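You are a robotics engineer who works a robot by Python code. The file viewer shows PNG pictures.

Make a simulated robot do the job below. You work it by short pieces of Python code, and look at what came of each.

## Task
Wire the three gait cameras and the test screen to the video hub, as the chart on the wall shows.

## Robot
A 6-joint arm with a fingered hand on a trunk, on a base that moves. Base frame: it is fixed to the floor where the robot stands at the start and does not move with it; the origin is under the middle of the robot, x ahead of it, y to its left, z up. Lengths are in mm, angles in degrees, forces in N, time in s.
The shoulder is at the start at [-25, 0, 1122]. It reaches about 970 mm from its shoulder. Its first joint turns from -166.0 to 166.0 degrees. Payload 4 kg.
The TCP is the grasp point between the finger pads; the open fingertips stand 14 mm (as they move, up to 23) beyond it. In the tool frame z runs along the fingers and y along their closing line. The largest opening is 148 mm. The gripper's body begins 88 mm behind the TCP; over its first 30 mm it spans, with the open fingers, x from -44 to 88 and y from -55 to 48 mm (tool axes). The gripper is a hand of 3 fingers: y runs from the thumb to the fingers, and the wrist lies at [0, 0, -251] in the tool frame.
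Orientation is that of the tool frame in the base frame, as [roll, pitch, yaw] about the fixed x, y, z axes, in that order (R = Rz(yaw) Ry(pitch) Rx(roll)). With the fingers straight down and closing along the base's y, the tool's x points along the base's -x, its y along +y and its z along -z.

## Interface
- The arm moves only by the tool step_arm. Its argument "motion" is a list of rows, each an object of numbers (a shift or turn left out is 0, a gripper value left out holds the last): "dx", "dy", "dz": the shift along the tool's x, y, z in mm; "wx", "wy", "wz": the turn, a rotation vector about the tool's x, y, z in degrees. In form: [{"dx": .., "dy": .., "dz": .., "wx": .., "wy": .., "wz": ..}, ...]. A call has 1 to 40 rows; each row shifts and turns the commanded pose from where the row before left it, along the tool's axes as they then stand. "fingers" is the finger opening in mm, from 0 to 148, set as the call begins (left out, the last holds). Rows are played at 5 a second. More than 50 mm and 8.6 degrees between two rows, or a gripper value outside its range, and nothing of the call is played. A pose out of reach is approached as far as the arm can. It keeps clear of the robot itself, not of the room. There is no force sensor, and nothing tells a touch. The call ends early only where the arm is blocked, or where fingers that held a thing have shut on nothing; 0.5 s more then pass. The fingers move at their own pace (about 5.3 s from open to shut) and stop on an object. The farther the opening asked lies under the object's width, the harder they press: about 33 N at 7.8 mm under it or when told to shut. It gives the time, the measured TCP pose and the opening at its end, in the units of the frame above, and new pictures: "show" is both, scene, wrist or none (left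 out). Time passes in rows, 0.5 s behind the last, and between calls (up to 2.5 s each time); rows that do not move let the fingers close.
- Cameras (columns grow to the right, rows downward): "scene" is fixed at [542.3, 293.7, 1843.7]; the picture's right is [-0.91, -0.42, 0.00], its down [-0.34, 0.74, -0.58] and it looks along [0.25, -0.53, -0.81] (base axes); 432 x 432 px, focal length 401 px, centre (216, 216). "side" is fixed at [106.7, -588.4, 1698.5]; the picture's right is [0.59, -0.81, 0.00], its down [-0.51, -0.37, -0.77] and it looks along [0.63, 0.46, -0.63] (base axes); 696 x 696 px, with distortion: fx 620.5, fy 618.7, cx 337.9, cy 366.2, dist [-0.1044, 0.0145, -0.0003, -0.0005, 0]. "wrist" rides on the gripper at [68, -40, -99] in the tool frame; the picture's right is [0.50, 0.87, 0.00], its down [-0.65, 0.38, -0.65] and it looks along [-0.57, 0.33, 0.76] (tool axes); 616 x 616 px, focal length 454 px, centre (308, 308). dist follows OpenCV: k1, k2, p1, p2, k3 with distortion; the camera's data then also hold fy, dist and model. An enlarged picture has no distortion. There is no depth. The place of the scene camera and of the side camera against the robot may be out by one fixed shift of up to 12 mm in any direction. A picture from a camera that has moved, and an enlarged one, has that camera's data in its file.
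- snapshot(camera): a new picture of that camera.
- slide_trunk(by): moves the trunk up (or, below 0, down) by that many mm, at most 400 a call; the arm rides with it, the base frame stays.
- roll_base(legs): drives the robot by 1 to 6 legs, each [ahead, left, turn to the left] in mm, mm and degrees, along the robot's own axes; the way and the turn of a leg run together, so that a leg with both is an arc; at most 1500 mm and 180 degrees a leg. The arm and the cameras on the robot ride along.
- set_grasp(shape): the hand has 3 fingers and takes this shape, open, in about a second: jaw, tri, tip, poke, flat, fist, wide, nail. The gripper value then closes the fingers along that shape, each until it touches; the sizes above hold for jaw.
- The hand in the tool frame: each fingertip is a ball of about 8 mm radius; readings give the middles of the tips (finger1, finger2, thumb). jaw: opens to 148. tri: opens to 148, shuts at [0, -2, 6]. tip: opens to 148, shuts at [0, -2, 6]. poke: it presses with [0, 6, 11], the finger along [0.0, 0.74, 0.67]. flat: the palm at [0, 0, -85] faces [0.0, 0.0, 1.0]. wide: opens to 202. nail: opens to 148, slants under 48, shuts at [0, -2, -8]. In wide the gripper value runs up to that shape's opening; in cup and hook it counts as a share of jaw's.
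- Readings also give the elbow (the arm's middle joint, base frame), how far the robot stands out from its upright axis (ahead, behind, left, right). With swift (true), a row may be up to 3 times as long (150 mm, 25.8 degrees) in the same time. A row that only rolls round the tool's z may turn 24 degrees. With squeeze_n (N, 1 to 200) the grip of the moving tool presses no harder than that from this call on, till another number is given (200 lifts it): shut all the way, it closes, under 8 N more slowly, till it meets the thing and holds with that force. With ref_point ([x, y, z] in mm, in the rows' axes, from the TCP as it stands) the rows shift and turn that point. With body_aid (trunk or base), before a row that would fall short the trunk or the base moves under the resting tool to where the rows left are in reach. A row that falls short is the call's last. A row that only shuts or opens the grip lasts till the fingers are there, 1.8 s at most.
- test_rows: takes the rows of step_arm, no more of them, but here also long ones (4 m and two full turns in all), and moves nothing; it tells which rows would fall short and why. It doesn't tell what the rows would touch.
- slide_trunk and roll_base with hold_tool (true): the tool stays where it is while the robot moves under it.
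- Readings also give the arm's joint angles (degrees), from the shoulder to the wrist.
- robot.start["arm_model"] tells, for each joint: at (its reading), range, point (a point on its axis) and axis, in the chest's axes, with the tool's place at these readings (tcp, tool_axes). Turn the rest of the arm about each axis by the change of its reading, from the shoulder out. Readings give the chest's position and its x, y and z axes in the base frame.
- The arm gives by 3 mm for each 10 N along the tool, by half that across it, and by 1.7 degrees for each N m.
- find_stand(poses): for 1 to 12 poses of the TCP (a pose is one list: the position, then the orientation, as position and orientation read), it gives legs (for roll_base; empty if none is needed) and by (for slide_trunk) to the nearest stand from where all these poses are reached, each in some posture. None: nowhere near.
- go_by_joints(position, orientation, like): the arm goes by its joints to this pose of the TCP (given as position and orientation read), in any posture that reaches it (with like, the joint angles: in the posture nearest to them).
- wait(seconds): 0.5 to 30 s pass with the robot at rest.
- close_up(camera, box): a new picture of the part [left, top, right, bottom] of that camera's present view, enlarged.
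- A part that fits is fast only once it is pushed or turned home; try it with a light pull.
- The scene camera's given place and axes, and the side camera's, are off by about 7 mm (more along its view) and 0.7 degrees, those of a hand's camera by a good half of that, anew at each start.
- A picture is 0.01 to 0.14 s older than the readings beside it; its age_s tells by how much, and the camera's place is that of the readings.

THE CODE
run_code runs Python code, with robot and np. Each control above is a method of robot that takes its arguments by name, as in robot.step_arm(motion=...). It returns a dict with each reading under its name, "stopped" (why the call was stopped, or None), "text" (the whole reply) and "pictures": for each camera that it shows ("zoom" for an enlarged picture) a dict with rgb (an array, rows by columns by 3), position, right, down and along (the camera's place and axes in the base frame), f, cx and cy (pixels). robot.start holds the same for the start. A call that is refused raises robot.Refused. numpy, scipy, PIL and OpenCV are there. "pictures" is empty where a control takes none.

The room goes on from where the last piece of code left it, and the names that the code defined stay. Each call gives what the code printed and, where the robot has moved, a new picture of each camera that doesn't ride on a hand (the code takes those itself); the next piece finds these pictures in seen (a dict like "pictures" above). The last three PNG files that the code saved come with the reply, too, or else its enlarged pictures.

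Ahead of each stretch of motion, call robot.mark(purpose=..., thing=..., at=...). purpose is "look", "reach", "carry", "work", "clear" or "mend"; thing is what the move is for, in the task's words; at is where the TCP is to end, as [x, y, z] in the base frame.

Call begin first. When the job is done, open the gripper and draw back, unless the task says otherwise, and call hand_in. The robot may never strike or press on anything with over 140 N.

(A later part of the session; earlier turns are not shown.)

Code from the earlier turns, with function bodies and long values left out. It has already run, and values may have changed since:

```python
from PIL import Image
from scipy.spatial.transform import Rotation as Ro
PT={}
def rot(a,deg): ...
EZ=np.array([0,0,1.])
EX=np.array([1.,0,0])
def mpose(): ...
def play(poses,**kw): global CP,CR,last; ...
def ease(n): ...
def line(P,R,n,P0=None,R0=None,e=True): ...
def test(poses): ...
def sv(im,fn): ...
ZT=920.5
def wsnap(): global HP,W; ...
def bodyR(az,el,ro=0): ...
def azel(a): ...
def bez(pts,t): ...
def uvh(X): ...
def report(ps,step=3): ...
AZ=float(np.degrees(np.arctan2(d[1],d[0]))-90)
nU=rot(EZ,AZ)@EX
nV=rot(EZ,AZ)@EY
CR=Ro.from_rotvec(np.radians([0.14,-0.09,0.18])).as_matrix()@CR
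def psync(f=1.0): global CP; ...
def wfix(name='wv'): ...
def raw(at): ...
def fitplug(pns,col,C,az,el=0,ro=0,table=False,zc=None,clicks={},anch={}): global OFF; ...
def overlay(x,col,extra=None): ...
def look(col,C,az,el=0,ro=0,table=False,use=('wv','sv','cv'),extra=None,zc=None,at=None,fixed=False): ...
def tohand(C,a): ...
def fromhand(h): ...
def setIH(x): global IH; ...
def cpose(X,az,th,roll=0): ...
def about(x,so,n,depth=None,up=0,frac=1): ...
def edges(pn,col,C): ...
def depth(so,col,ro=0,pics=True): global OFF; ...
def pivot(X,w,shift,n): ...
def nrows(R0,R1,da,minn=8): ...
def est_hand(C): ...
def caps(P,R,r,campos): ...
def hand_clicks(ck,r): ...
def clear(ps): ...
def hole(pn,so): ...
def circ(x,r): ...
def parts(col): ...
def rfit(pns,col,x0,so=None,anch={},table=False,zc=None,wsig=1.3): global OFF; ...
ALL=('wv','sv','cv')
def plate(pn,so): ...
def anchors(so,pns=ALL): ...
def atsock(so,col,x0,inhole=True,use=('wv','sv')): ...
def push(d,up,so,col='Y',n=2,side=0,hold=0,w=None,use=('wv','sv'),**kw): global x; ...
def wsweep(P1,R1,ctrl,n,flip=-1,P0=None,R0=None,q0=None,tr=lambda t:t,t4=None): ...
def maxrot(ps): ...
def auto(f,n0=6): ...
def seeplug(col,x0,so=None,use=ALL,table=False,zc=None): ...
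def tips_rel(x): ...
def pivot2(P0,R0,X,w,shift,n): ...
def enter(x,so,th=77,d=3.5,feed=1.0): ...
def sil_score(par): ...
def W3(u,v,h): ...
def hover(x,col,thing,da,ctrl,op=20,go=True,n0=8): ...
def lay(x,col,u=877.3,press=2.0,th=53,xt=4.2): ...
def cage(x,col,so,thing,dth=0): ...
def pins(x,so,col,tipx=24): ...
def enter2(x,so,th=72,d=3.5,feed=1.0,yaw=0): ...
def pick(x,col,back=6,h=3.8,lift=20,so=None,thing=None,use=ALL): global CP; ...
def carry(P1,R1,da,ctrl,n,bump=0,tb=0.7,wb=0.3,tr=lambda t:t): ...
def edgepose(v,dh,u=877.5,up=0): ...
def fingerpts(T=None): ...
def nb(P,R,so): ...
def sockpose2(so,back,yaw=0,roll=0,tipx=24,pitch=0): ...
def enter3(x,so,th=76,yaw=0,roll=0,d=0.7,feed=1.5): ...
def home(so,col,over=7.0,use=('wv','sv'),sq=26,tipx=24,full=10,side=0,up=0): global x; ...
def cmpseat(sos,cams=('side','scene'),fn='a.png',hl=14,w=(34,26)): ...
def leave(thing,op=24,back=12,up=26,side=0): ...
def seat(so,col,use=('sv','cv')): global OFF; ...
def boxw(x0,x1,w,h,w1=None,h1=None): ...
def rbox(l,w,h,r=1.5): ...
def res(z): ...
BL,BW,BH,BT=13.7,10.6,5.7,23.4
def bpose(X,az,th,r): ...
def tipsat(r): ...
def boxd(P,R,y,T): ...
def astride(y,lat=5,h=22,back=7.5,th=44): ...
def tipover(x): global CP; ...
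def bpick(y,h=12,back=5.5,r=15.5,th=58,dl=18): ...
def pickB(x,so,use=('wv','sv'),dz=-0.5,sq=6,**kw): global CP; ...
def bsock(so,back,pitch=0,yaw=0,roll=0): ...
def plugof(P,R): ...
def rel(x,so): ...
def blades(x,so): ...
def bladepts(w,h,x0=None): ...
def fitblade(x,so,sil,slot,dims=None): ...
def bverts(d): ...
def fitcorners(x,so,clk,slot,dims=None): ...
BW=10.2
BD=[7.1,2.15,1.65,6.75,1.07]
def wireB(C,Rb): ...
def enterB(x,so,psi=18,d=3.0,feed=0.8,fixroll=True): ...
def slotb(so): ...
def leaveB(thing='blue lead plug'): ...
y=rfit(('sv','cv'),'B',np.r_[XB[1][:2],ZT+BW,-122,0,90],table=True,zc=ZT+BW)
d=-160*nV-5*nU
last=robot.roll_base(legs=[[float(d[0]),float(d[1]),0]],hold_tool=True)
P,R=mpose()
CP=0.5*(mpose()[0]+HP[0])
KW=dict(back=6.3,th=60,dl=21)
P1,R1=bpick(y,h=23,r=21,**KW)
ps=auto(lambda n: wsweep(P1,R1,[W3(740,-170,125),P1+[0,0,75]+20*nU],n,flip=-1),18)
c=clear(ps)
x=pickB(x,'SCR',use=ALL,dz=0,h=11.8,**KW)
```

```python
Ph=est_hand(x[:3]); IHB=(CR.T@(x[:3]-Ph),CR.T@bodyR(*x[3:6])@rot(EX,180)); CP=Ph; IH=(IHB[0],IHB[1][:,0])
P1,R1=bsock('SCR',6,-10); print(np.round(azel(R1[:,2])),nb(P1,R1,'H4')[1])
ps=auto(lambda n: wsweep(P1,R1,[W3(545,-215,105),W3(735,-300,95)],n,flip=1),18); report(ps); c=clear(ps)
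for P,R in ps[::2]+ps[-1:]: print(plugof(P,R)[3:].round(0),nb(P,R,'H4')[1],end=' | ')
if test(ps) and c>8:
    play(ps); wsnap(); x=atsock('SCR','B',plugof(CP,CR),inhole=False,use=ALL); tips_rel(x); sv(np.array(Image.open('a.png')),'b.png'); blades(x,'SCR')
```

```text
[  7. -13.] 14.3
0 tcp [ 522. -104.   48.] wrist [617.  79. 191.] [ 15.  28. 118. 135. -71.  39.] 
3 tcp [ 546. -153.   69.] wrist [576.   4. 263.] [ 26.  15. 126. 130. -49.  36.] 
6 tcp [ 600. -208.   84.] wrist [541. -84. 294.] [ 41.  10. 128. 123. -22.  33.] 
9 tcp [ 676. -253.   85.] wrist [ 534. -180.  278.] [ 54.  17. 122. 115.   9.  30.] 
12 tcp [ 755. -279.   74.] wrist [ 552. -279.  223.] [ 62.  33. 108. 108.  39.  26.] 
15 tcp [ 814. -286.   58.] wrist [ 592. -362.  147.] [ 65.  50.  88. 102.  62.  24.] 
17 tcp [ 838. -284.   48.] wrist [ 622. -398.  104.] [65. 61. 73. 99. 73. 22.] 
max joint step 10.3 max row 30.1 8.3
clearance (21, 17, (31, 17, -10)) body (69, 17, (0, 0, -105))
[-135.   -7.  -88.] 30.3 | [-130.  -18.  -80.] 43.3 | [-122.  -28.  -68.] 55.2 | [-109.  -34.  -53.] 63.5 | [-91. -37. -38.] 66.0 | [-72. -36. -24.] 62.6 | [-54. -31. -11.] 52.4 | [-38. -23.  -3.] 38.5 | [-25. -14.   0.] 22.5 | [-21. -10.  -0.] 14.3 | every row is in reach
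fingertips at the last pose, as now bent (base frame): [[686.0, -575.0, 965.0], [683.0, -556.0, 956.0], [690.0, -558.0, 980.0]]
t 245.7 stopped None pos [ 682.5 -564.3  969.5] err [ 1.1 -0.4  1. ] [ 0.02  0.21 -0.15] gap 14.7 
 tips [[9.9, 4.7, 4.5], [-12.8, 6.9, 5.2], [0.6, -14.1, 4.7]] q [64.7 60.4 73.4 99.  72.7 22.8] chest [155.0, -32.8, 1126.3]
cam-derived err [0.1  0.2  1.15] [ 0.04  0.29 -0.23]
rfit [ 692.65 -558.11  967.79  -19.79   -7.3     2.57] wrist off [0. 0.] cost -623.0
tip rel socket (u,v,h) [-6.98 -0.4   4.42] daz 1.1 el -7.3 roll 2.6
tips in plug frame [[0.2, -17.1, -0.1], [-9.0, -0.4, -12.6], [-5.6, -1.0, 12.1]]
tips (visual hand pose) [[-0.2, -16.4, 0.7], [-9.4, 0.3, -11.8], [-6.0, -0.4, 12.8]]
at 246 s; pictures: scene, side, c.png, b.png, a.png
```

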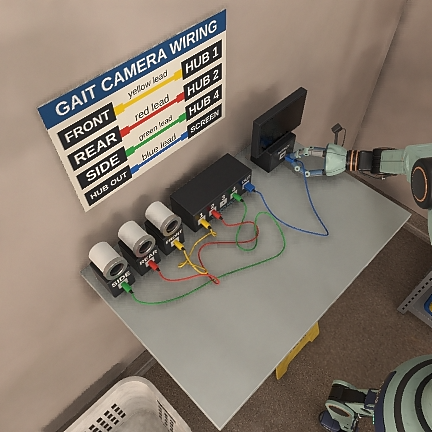

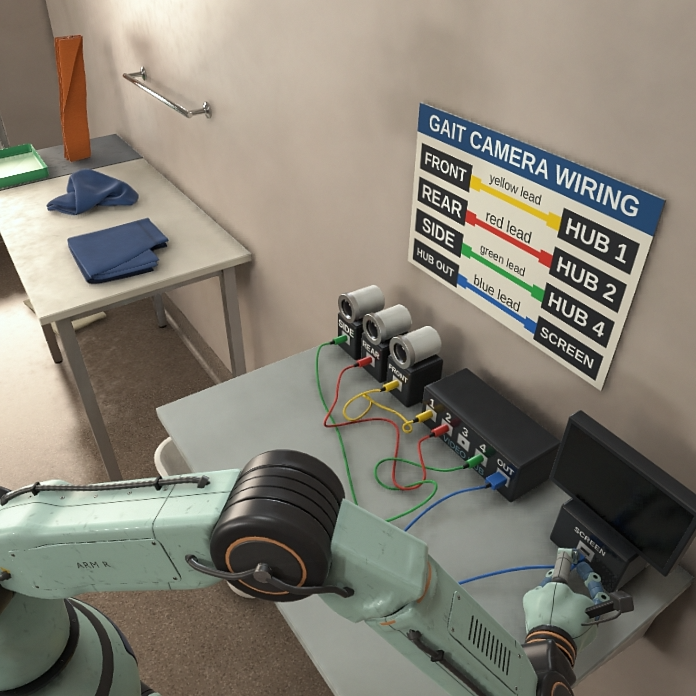

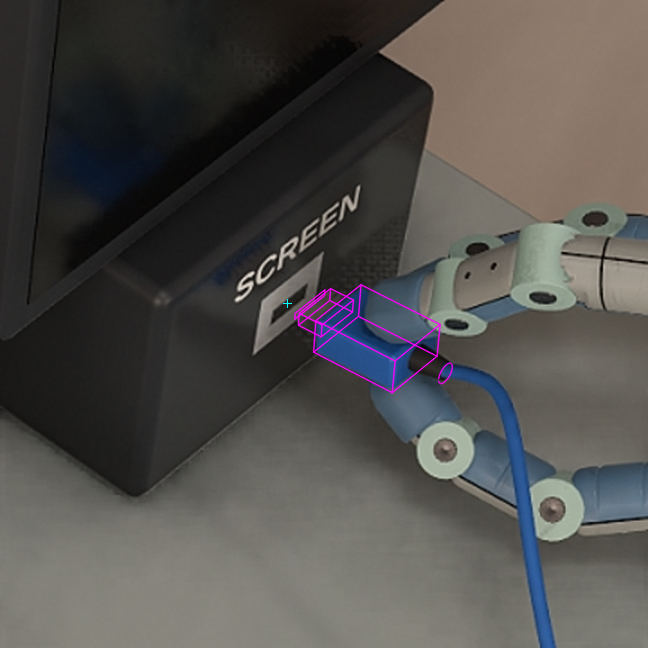

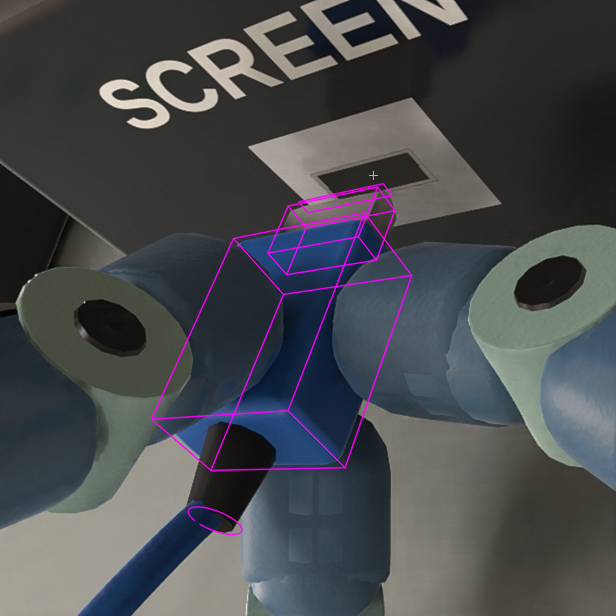

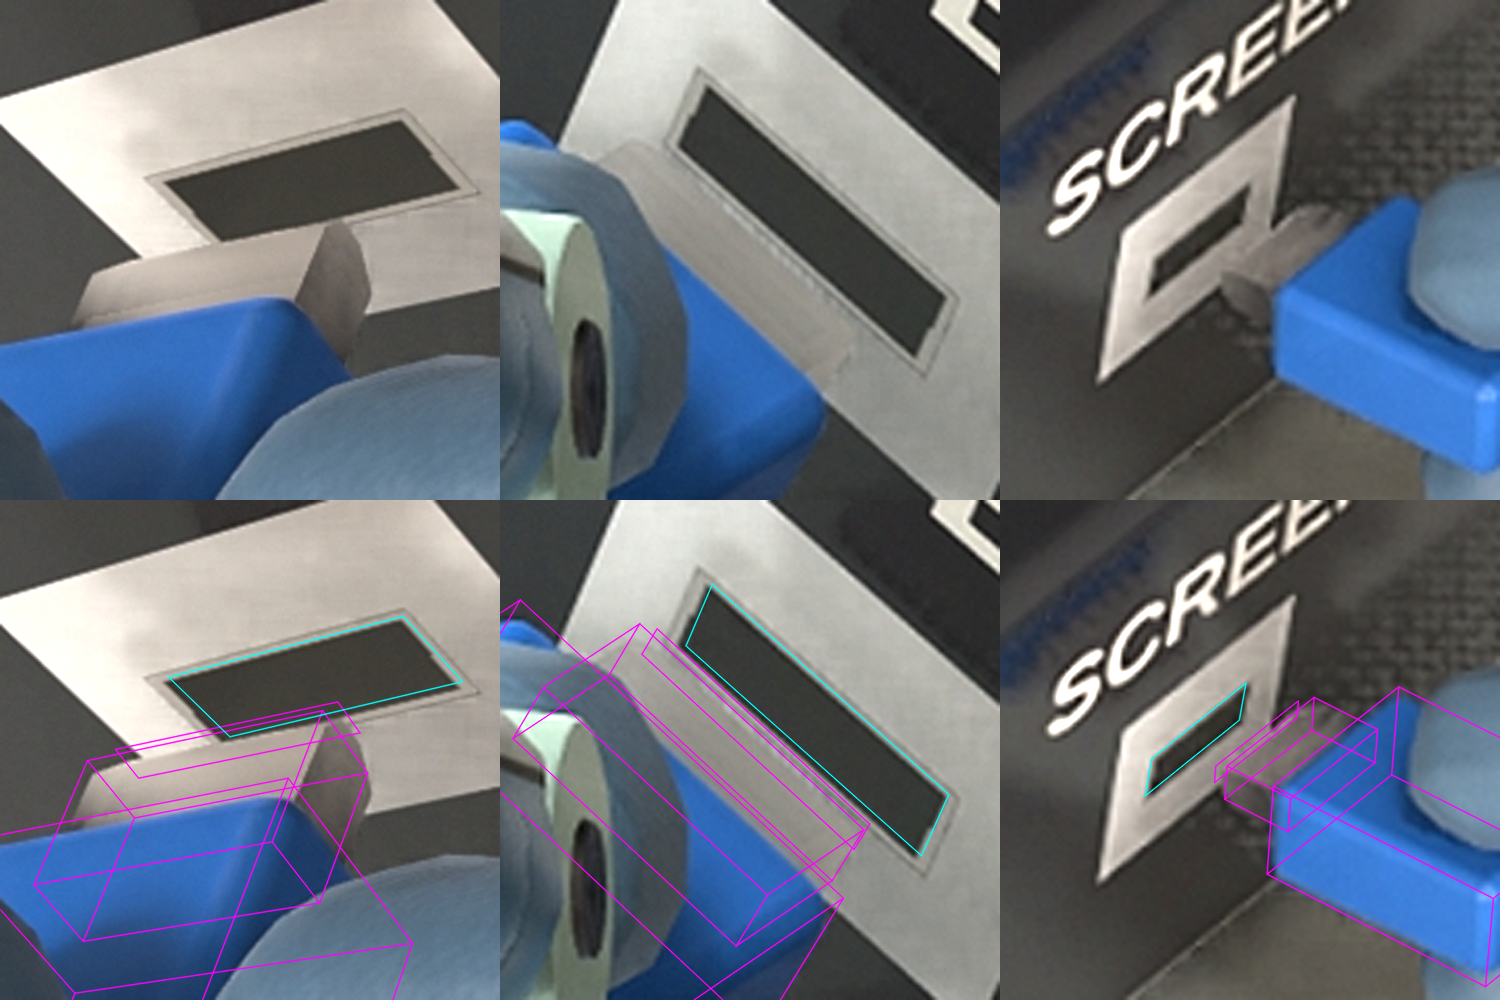

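```python
slot={'wv':[(163,182),(402,120),(461,187),(225,243)],'sv':[(208,85),(447,299),(417,358),(177,146)],'cv':[(155,262),(250,184),(242,222),(149,296)]}
clk={'wv':dict(A=(328,228),B=(340,221),C=(364,252),D=(371,291),E=(92,273),F=(118,263)),
     'sv':dict(A=(338,348),B=(353,346),E=(130,142)),
     'cv':dict(E=(232,275),A=(322,207),B=(303,208),G=(233,311))}
xb=fitcorners(x,'SCR',clk,slot,dims=BD)
```

```text
dims [7.1  2.15 1.65 6.75 1.07] res [-1.  4.  2.  1.  0.  1.  0.  2. -0.  4.  1.  3. 13. -3.  5. -7. -0. -5.  1. -2. -1. -2.  2.  1. -3. -5.]
tip rel socket (u,v,h) [-7.35 -0.51  3.8 ] daz 0.6 el -7.0 roll 2.9
at 246 s; pictures: b.png
```

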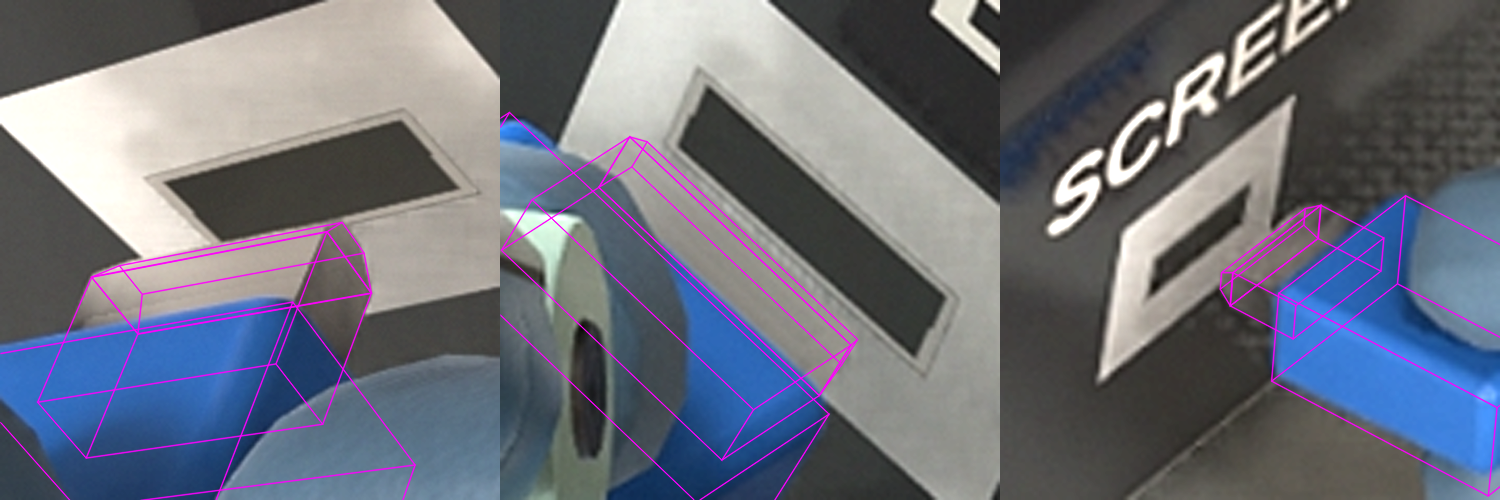

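```python
x=xb.copy()
ps=enterB(x,'SCR'); report(ps); print(clear(ps)); print(test(ps))
for P,R in ps: print(uvh(P).round(1), np.round(azel(R[:,2]),1), nb(P,R,'OUT'))
print(np.array(last['fingertips']).round(1))
ax=CR@(np.array(last['fingertips'])[2]-np.array(last['fingertips'])[1]); ax/=np.linalg.norm(ax); print('pinch axis',ax@nU,ax@nV,ax[2])
```

```text
0 tcp [ 841. -283.   46.] wrist [ 625. -395.  106.] [64. 60. 73. 99. 72. 21.] 
3 tcp [ 848. -283.   45.] wrist [ 631. -394.  107.] [64. 61. 72. 99. 71. 21.] 
6 tcp [ 847. -283.   41.] wrist [ 616. -358.  103.] [ 62.  57.  82. 110.  65.  14.] 
max joint step 4.3 max row 4.4 3.7
clearance (11, 3, (31, 17, -10)) body (59, 3, (0, 0, -105))
11
every row is in reach
fingertips at the last pose, as now bent (base frame): [[694.0, -579.0, 960.0], [693.0, -558.0, 948.0], [699.0, -562.0, 971.0]]
True
[ 841.3 -283.3   45.6] [  6.5 -13.9] (array([168.5, 152.7, 153. ]), np.float64(11.0))
[ 843.5 -283.1   44.5] [  6.2 -14.3] (array([168.3, 152.5, 152.4]), np.float64(9.9))
[ 845.8 -283.1   44.5] [  6.2 -14.3] (array([168.3, 152.4, 152.4]), np.float64(9.9))
[ 848.  -283.1   44.5] [  6.2 -14.3] (array([168.3, 152.3, 152.3]), np.float64(9.9))
[ 847.8 -283.    43.5] [  3.5 -14.3] (array([168.6, 152.2, 152.3]), np.float64(8.8))
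[ 847.6 -282.9   42. ] [ -0.2 -14.3] (array([169. , 151.7, 152. ]), np.float64(7.4))
[ 847.4 -282.8   41. ] [ -2.9 -14.3] (array([169.2, 151.1, 151.6]), np.float64(6.3))
[[  9.9   4.7   4.5]
 [-12.8   6.9   5.2]
 [  0.6 -14.1   4.7]]
pinch axis 0.2622920547906896 -0.06482433602769566 0.9628087470792143
at 246 s; pictures: scene, side
```

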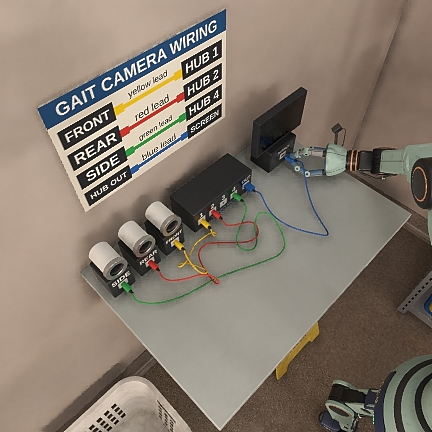

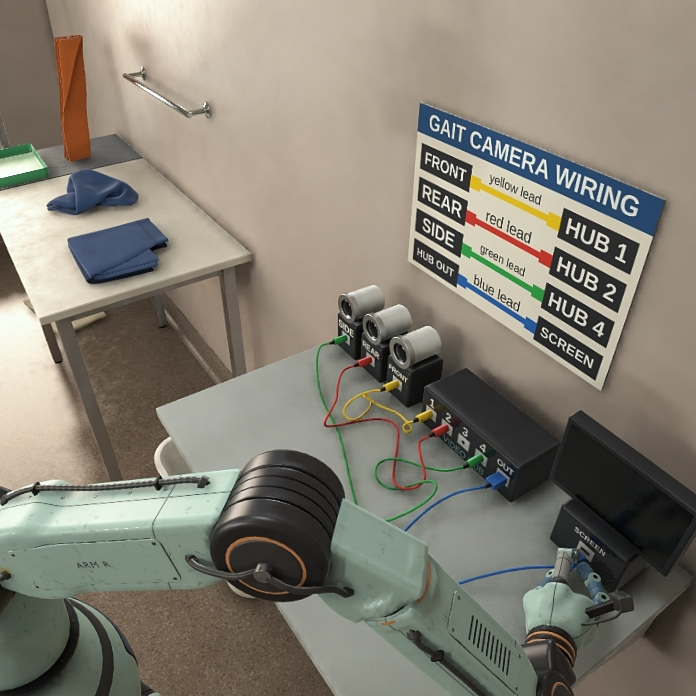

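```python
robot.mark(purpose='work',thing='blue lead plug into SCREEN',at=[float(v) for v in ps[-1][0]+12*nU])
play(ps[:4]); wsnap()
x=atsock('SCR','B',np.r_[PT['SCR']-(BT-2.5)*nU+[0,0,2.5],AZ,-7,0],use=ALL); blades(x,'SCR'); tips_rel(x)
```

```text
t 247.0 stopped None pos [ 689.8 -566.7  965.3] err [-1.5  0.1  0.3] [ 0.   -0.    0.06] gap 14.7 
 tips [[8.9, 5.2, 3.9], [-12.8, 6.9, 5.2], [-0.1, -12.7, 6.0]] q [64.  60.8 71.9 99.  70.9 21.3] chest [154.8, -32.7, 1126.3]
cam-derived err [-1.93 -0.69  0.74] [-0.    0.11 -0.02]
rfit [ 700.36 -561.56  963.66  -18.21   -7.26   -0.31] wrist off [0. 0.] cost -662.1
tip rel socket (u,v,h) [ 1.44 -0.23  0.31] daz 2.7 el -7.3 roll -0.3
tips in plug frame [[0.6, -15.6, -0.6], [-7.1, 1.1, -12.2], [-2.7, 0.7, 10.8]]
tips (visual hand pose) [[-0.6, -16.2, -0.5], [-8.3, 0.6, -12.1], [-3.9, 0.2, 10.9]]
at 247 s; pictures: scene, side, b.png, c.png, a.png
```

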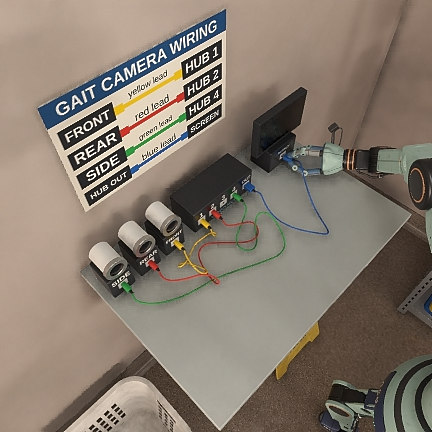

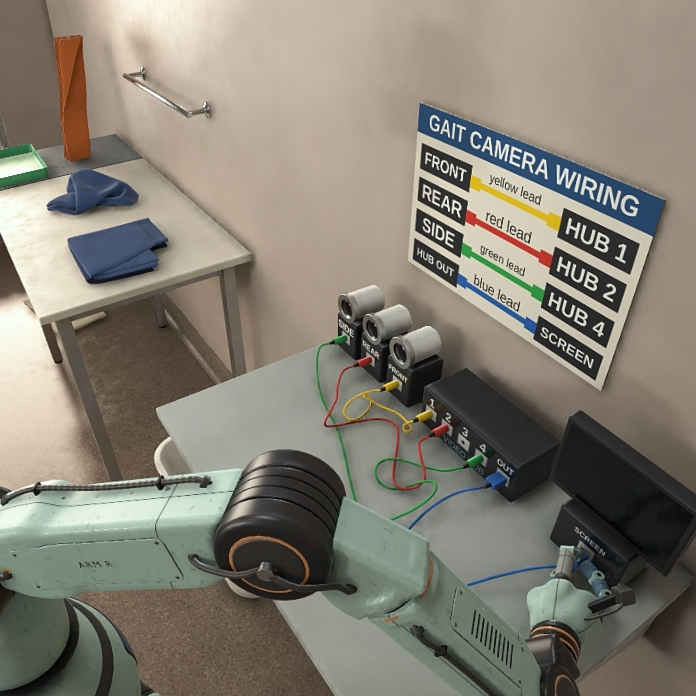

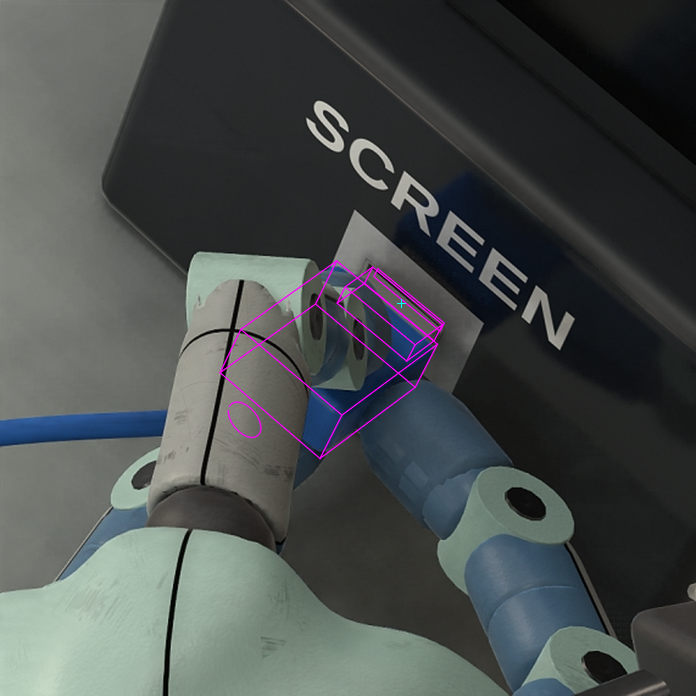

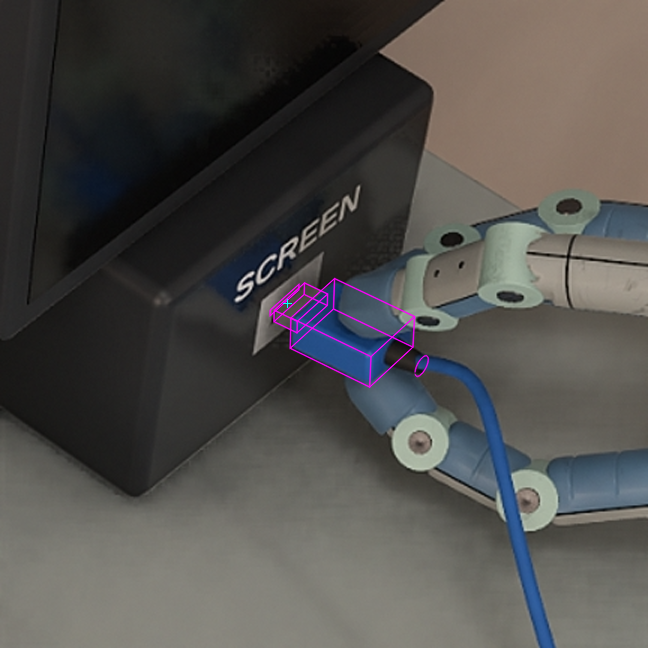

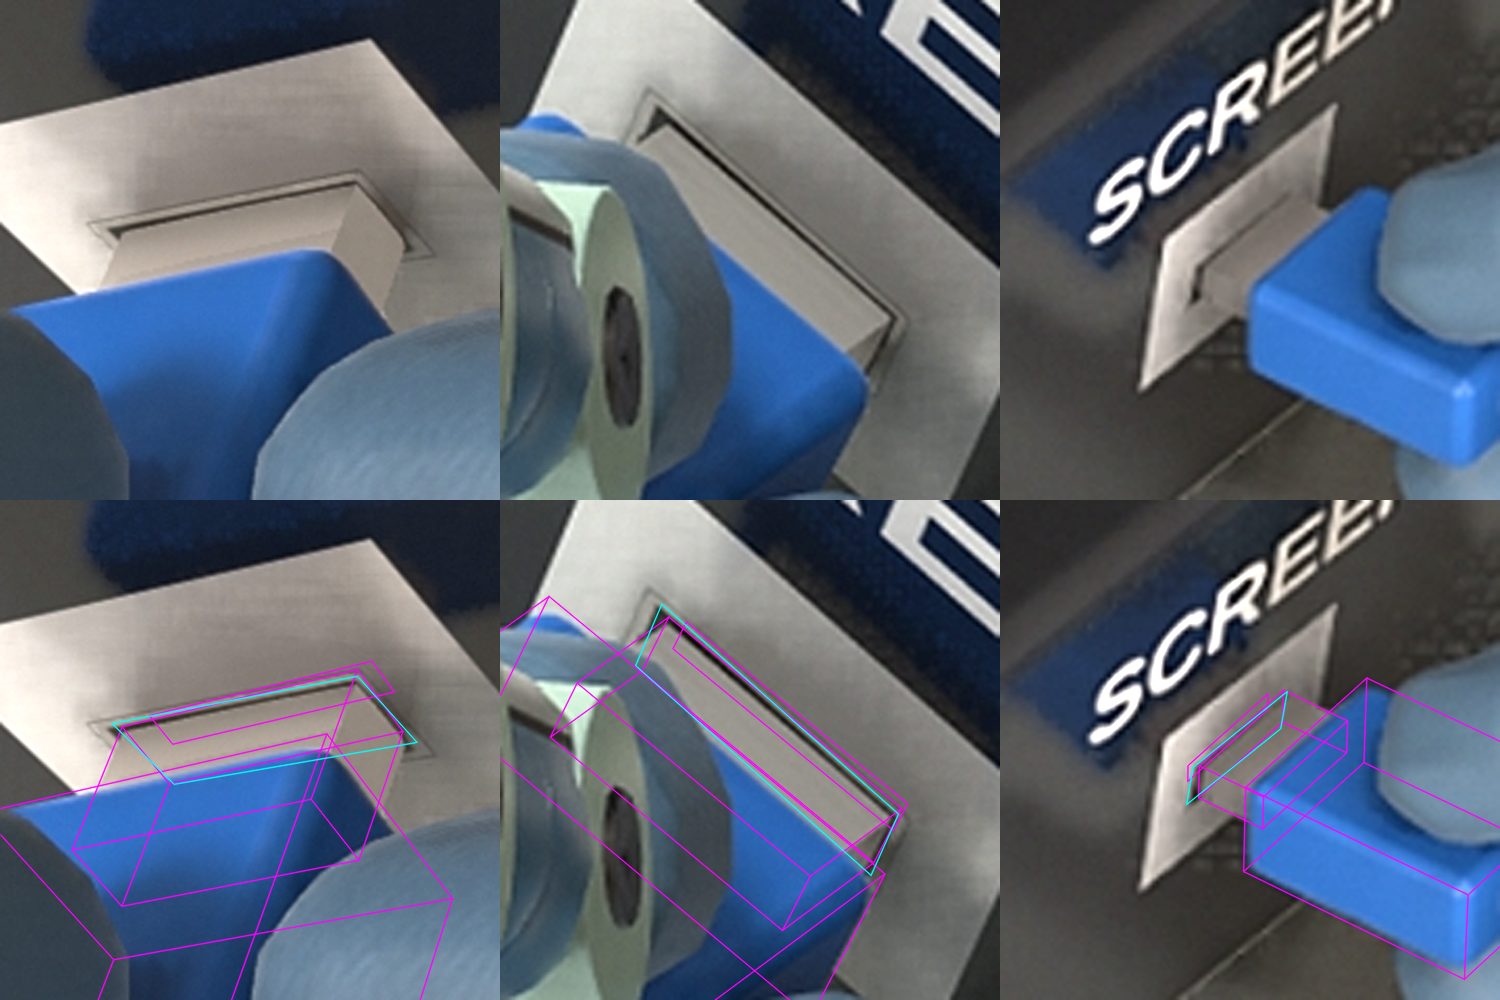

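```python
X=CP+CR@np.array(last['fingertips'])[1:].mean(0)
Rb=bodyR(*x[3:6]); Xp=np.array([-6.0,0.4,-0.6]); tip=x[:3]+BT*Rb[:,0]
Rt=bodyR(AZ,0,0); sh=(Rt-Rb)@(Xp-[BT,0,0])+0.8*nU+[0,0,-0.5]
print(sh@nU,sh@nV,sh[2])
ps=pivot(X,-9*EZ-3.0*nU-1.5*nV,sh,3); report(ps); clear(ps); test(ps)
for P,R in ps+[(ps[-1][0]+10*nU,ps[-1][1])]: print(uvh(P).round(1), np.round(azel(R[:,2]),1), nb(P,R,'OUT'))
print(clear([(ps[-1][0]+10*nU,ps[-1][1])]))
```

```text
0.6272806164128996 1.3684053127235152 -4.215807908030208
0 tcp [ 848. -283.   43.] wrist [ 626. -382.  105.] [ 63.  59.  76. 102.  69.  18.] 
2 tcp [ 847. -281.   41.] wrist [ 615. -353.  102.] [ 62.  56.  83. 111.  65.  10.] 
max joint step 4.9 max row 1.8 3.9
clearance (13, 0, (31, 17, -10)) body (61, 0, (0, 0, -105))
every row is in reach
fingertips at the last pose, as now bent (base frame): [[695.0, -576.0, 960.0], [694.0, -558.0, 948.0], [699.0, -560.0, 971.0]]
[ 847.7 -282.5   43.4] [  3.3 -14.3] (array([167.8, 152. , 151.7]), np.float64(8.3))
[ 847.4 -281.8   41.8] [ -0.7 -14.2] (array([167.6, 151.4, 150.4]), np.float64(6.1))
[ 847.2 -281.2   40.7] [ -3.6 -14.1] (array([167.3, 150.8, 149. ]), np.float64(4.4))
[ 857.2 -281.2   40.7] [ -3.6 -14.1] (array([167.3, 149.8, 148.7]), np.float64(4.4))
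clearance (8, 0, (31, 17, -10)) body (56, 0, (0, 0, -105))
8
at 247 s; pictures: scene, side
```

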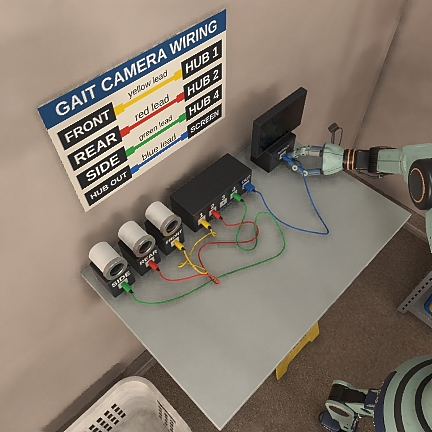

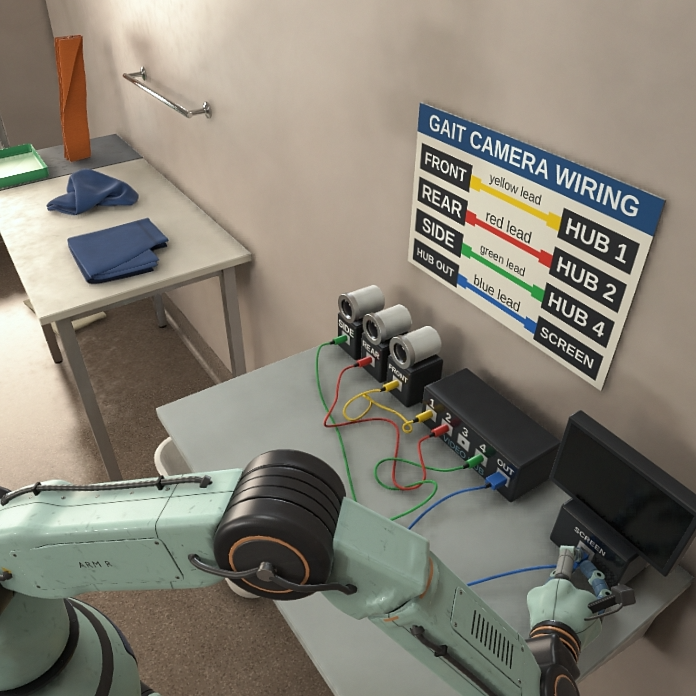

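```python
play(ps); wsnap()
x=atsock('SCR','B',np.r_[PT['SCR']-(BT-2.5)*nU+[0,0,0.5],AZ,-1,0],use=ALL); blades(x,'SCR'); tips_rel(x)
```

```text
t 247.9 stopped None pos [ 690.7 -565.7  962.9] err [-0.6 -0.9  1.7] [-0.15  0.02 -0.03] gap 15.2 
 tips [[8.9, 5.2, 3.9], [-12.8, 6.9, 5.2], [-0.1, -12.7, 6.0]] q [ 62.1  56.3  83.2 111.   65.2   9.8] chest [155.0, -32.8, 1127.4]
cam-derived err [-0.74 -0.33  0.98] [-0.07  0.01  0.05]
rfit [ 701.62 -560.22  961.51  -22.28   -1.51    0.25] wrist off [0. 0.] cost -843.6
tip rel socket (u,v,h) [ 2.33 -0.18  0.5 ] daz -1.4 el -1.5 roll 0.3
tips in plug frame [[-1.0, -16.7, -1.6], [-8.0, 0.0, -13.6], [-1.9, 0.4, 9.0]]
tips (visual hand pose) [[-1.6, -16.5, -0.3], [-8.6, 0.2, -12.3], [-2.5, 0.6, 10.2]]
at 248 s; pictures: scene, side, b.png, c.png, a.png
```

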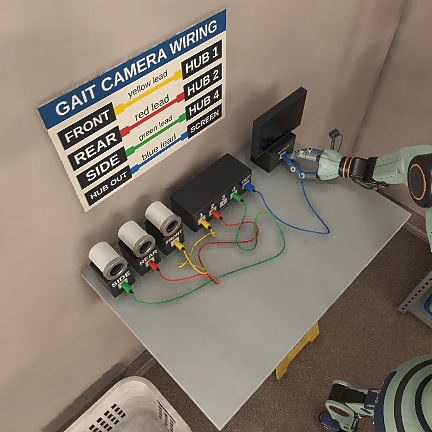

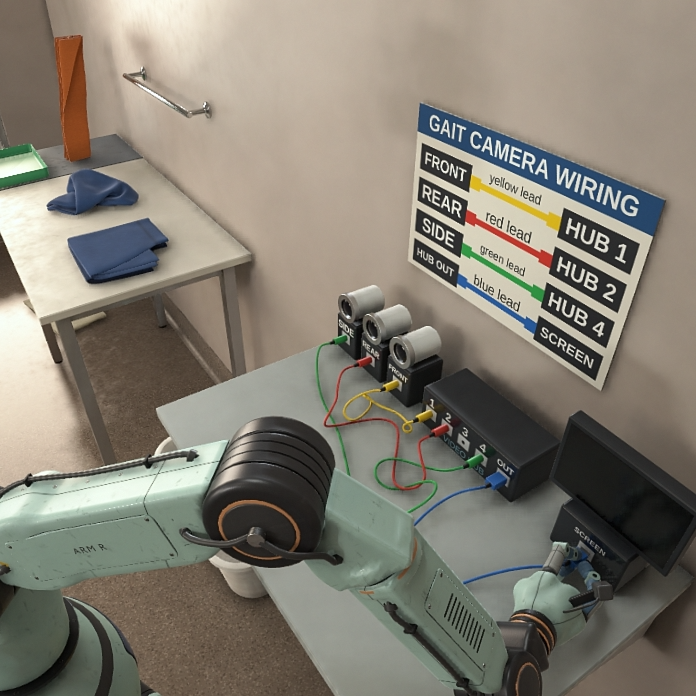

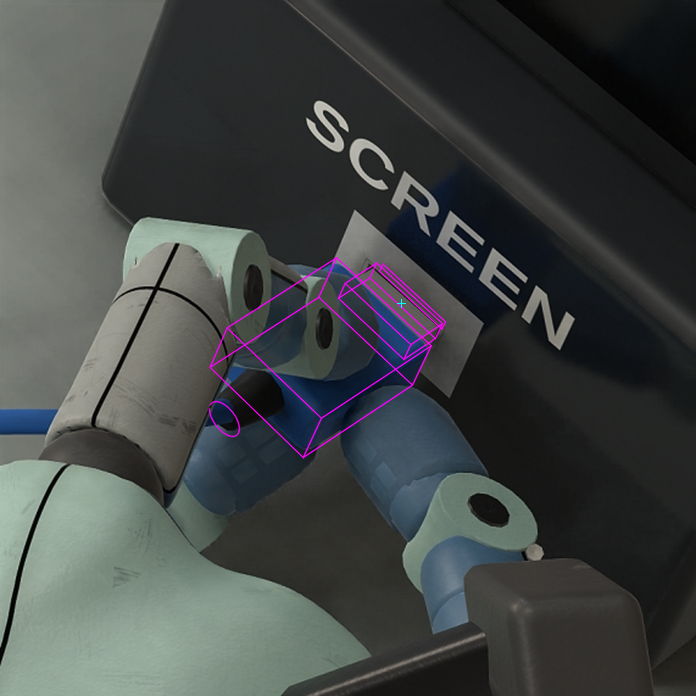

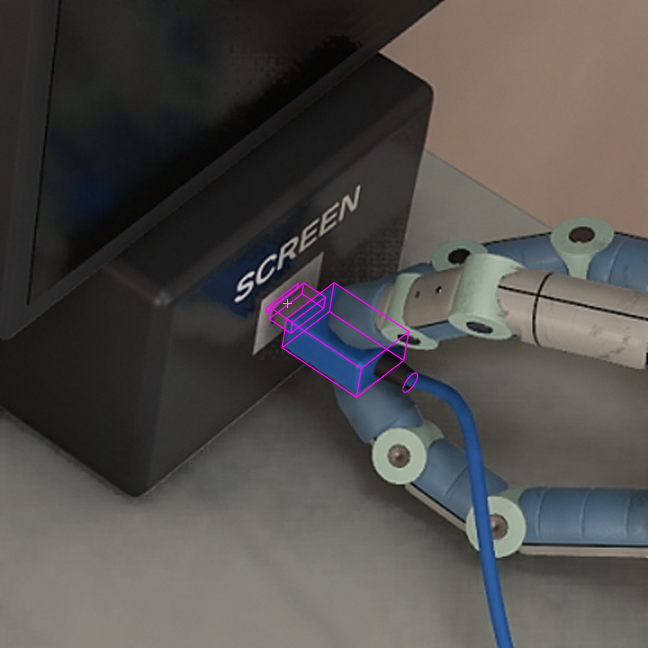

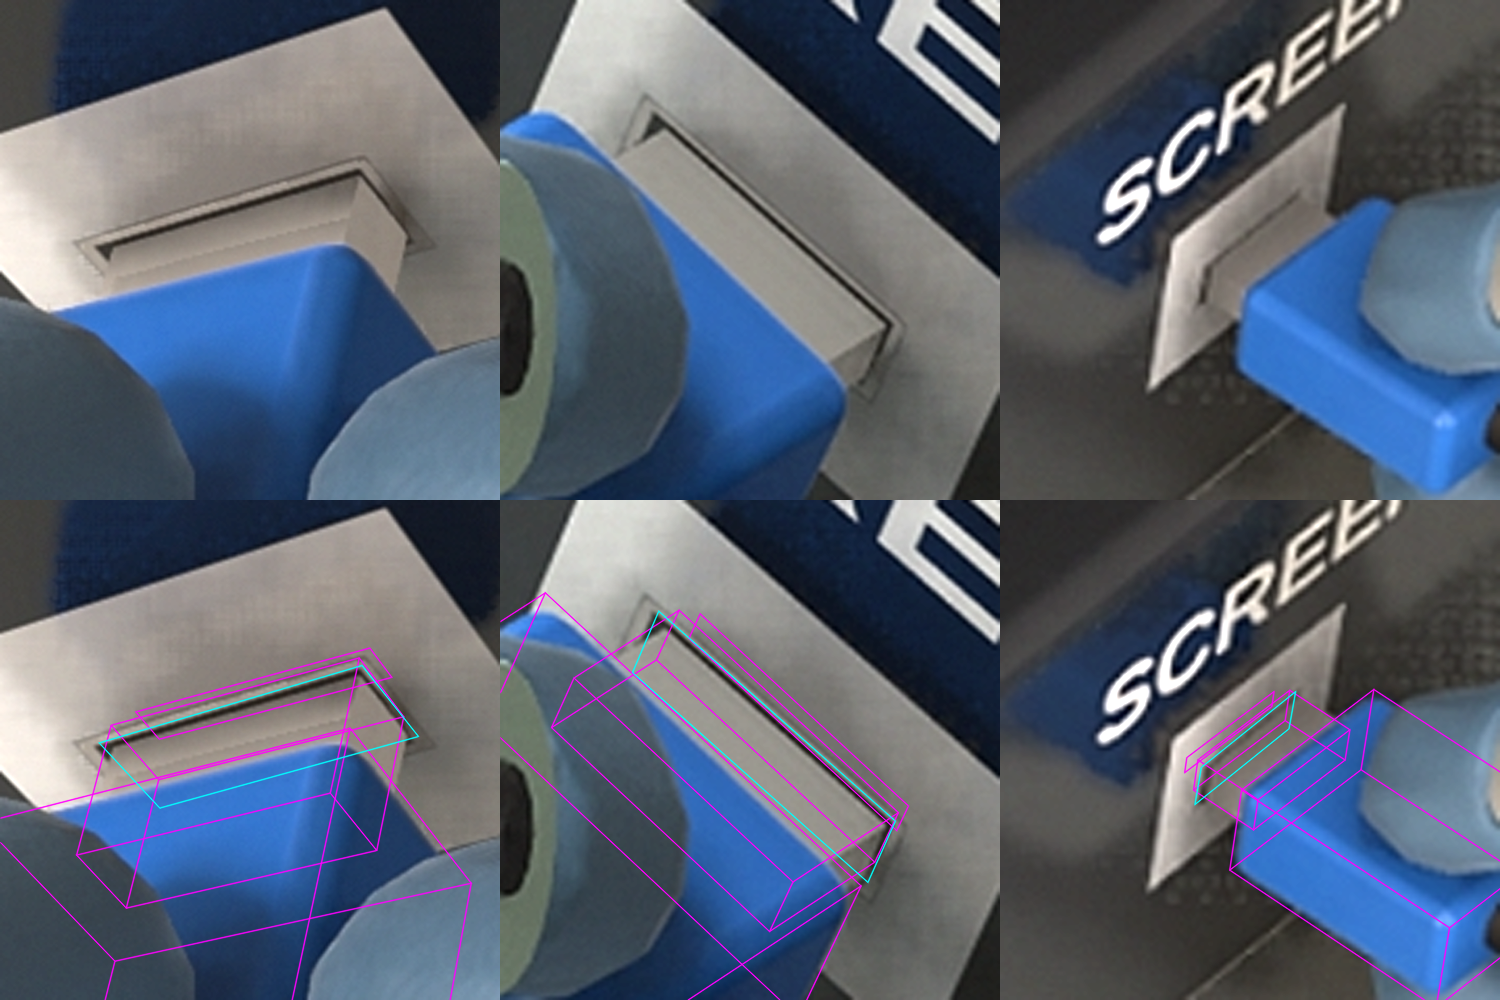

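```python
P0=CP+[0,0,0.5]
ps=[(P0+0.3*nU,CR)]+[(P0+t*14.5*nU-0.3*t*nV,CR) for t in ease(4)]
play(ps,fingers=0,squeeze_n=30); wsnap()
x=atsock('SCR','B',np.r_[PT['SCR']-(BL+1)*nU,AZ,0,0],use=ALL); blades(x,'SCR'); tips_rel(x)
```

```text
t 249.6 stopped None pos [ 698.9 -570.   963.3] err [-5.8  0.2  1.6] [-0.05  0.02 -0.03] gap 14.8 
 tips [[6.5, 3.7, 1.7], [-11.4, 6.8, 4.2], [0.3, -11.1, 3.3]] q [ 61.6  57.2  80.9 110.6  64.3  11.2] chest [153.5, -31.9, 1125.3]
cam-derived err [-6.65 -0.71  1.12] [0.09 0.05 0.06]
rfit [ 707.7  -563.22  960.86  -19.37   -0.61   -1.19] wrist off [0. 0.] cost -679.3
tip rel socket (u,v,h) [9.08 0.37 0.22] daz 1.5 el -0.6 roll -1.2
tips in plug frame [[3.1, -14.4, -0.0], [-0.9, -0.5, -11.3], [3.5, -1.5, 9.7]]
tips (visual hand pose) [[-3.2, -14.8, -0.2], [-7.2, -0.9, -11.4], [-2.8, -1.9, 9.5]]
at 250 s; pictures: scene, side, b.png, c.png, a.png
```

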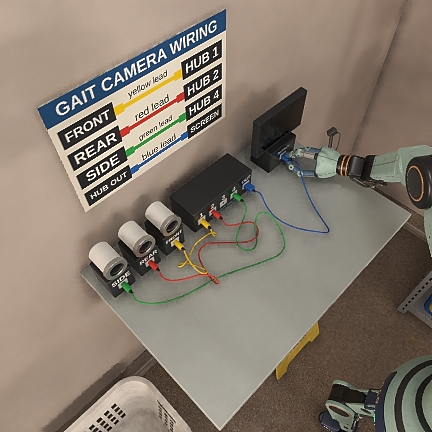

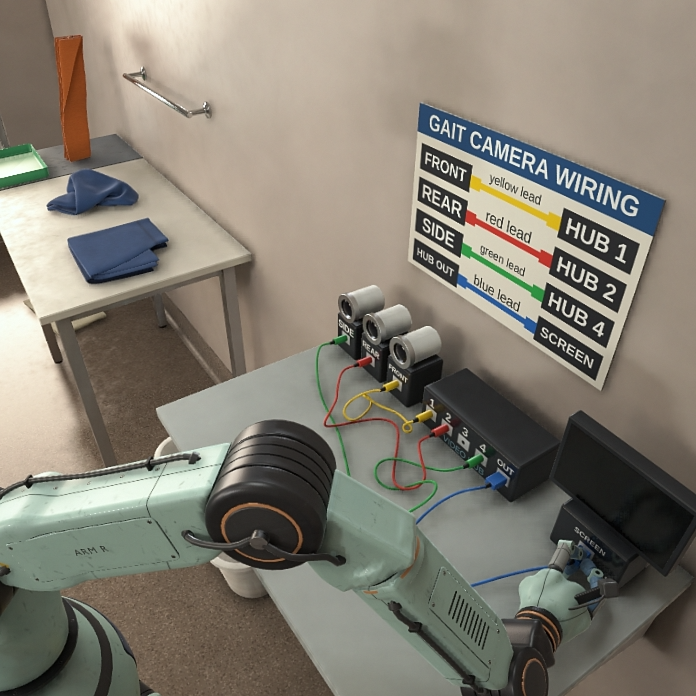

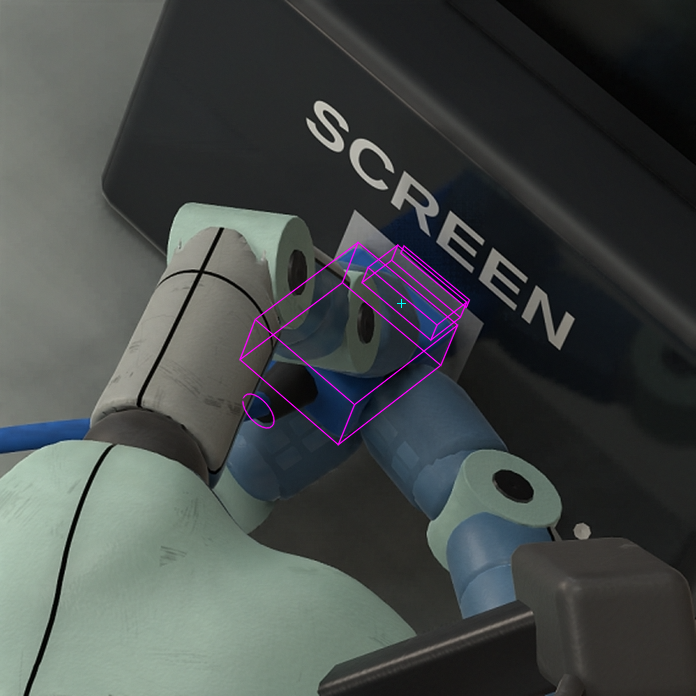

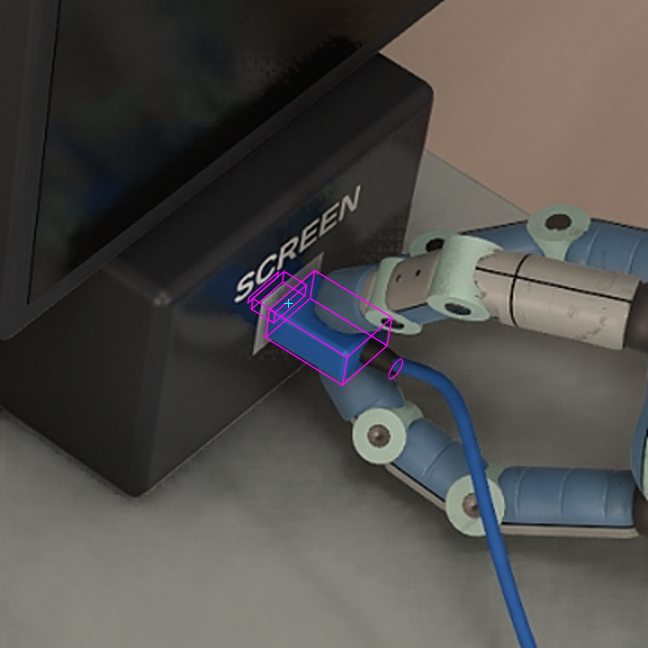

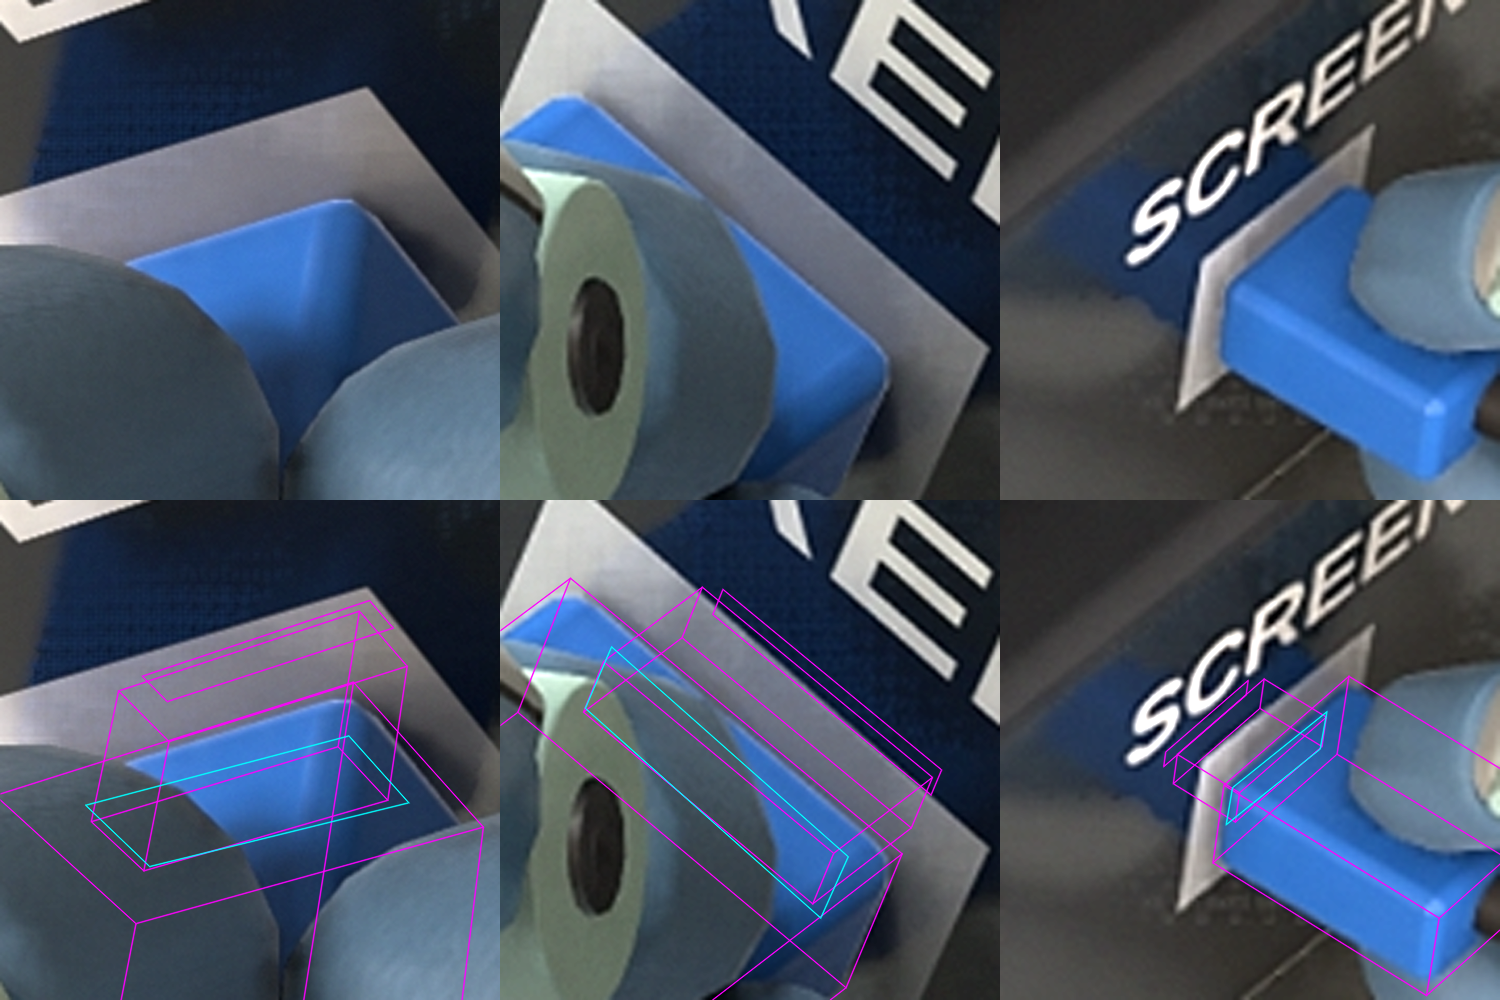

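```python
play(line(CP-8.3*nU-0.6*nV+[0,0,0.7],CR,2)); wsnap()
x=atsock('SCR','B',x,use=ALL); blades(x,'SCR'); tips_rel(x)
```

```text
t 250.5 stopped None pos [ 697.2 -568.7  962.7] err [ 0.4 -0.8  0.3] [-0.05  0.02 -0.23] gap 14.5 
 tips [[6.5, 3.7, 1.7], [-10.1, 6.6, 5.5], [-0.8, -12.2, 4.1]] q [ 61.7  56.8  81.8 110.9  64.5  10.7] chest [155.2, -33.9, 1124.9]
cam-derived err [ 0.28 -1.78  0.29] [-0.1   0.06 -0.06]
rfit [ 707.85 -562.83  961.1   -20.79   -1.09   -2.02] wrist off [0. 0.] cost -691.8
tip rel socket (u,v,h) [9.09 0.21 0.26] daz 0.1 el -1.1 roll -2.0
tips in plug frame [[-4.9, -15.3, 0.1], [-7.5, -1.9, -10.5], [-4.5, -0.9, 10.2]]
tips (visual hand pose) [[-4.5, -15.5, 0.6], [-7.1, -2.1, -10.0], [-4.1, -1.1, 10.8]]
at 251 s; pictures: scene, side, b.png, c.png, a.png
```

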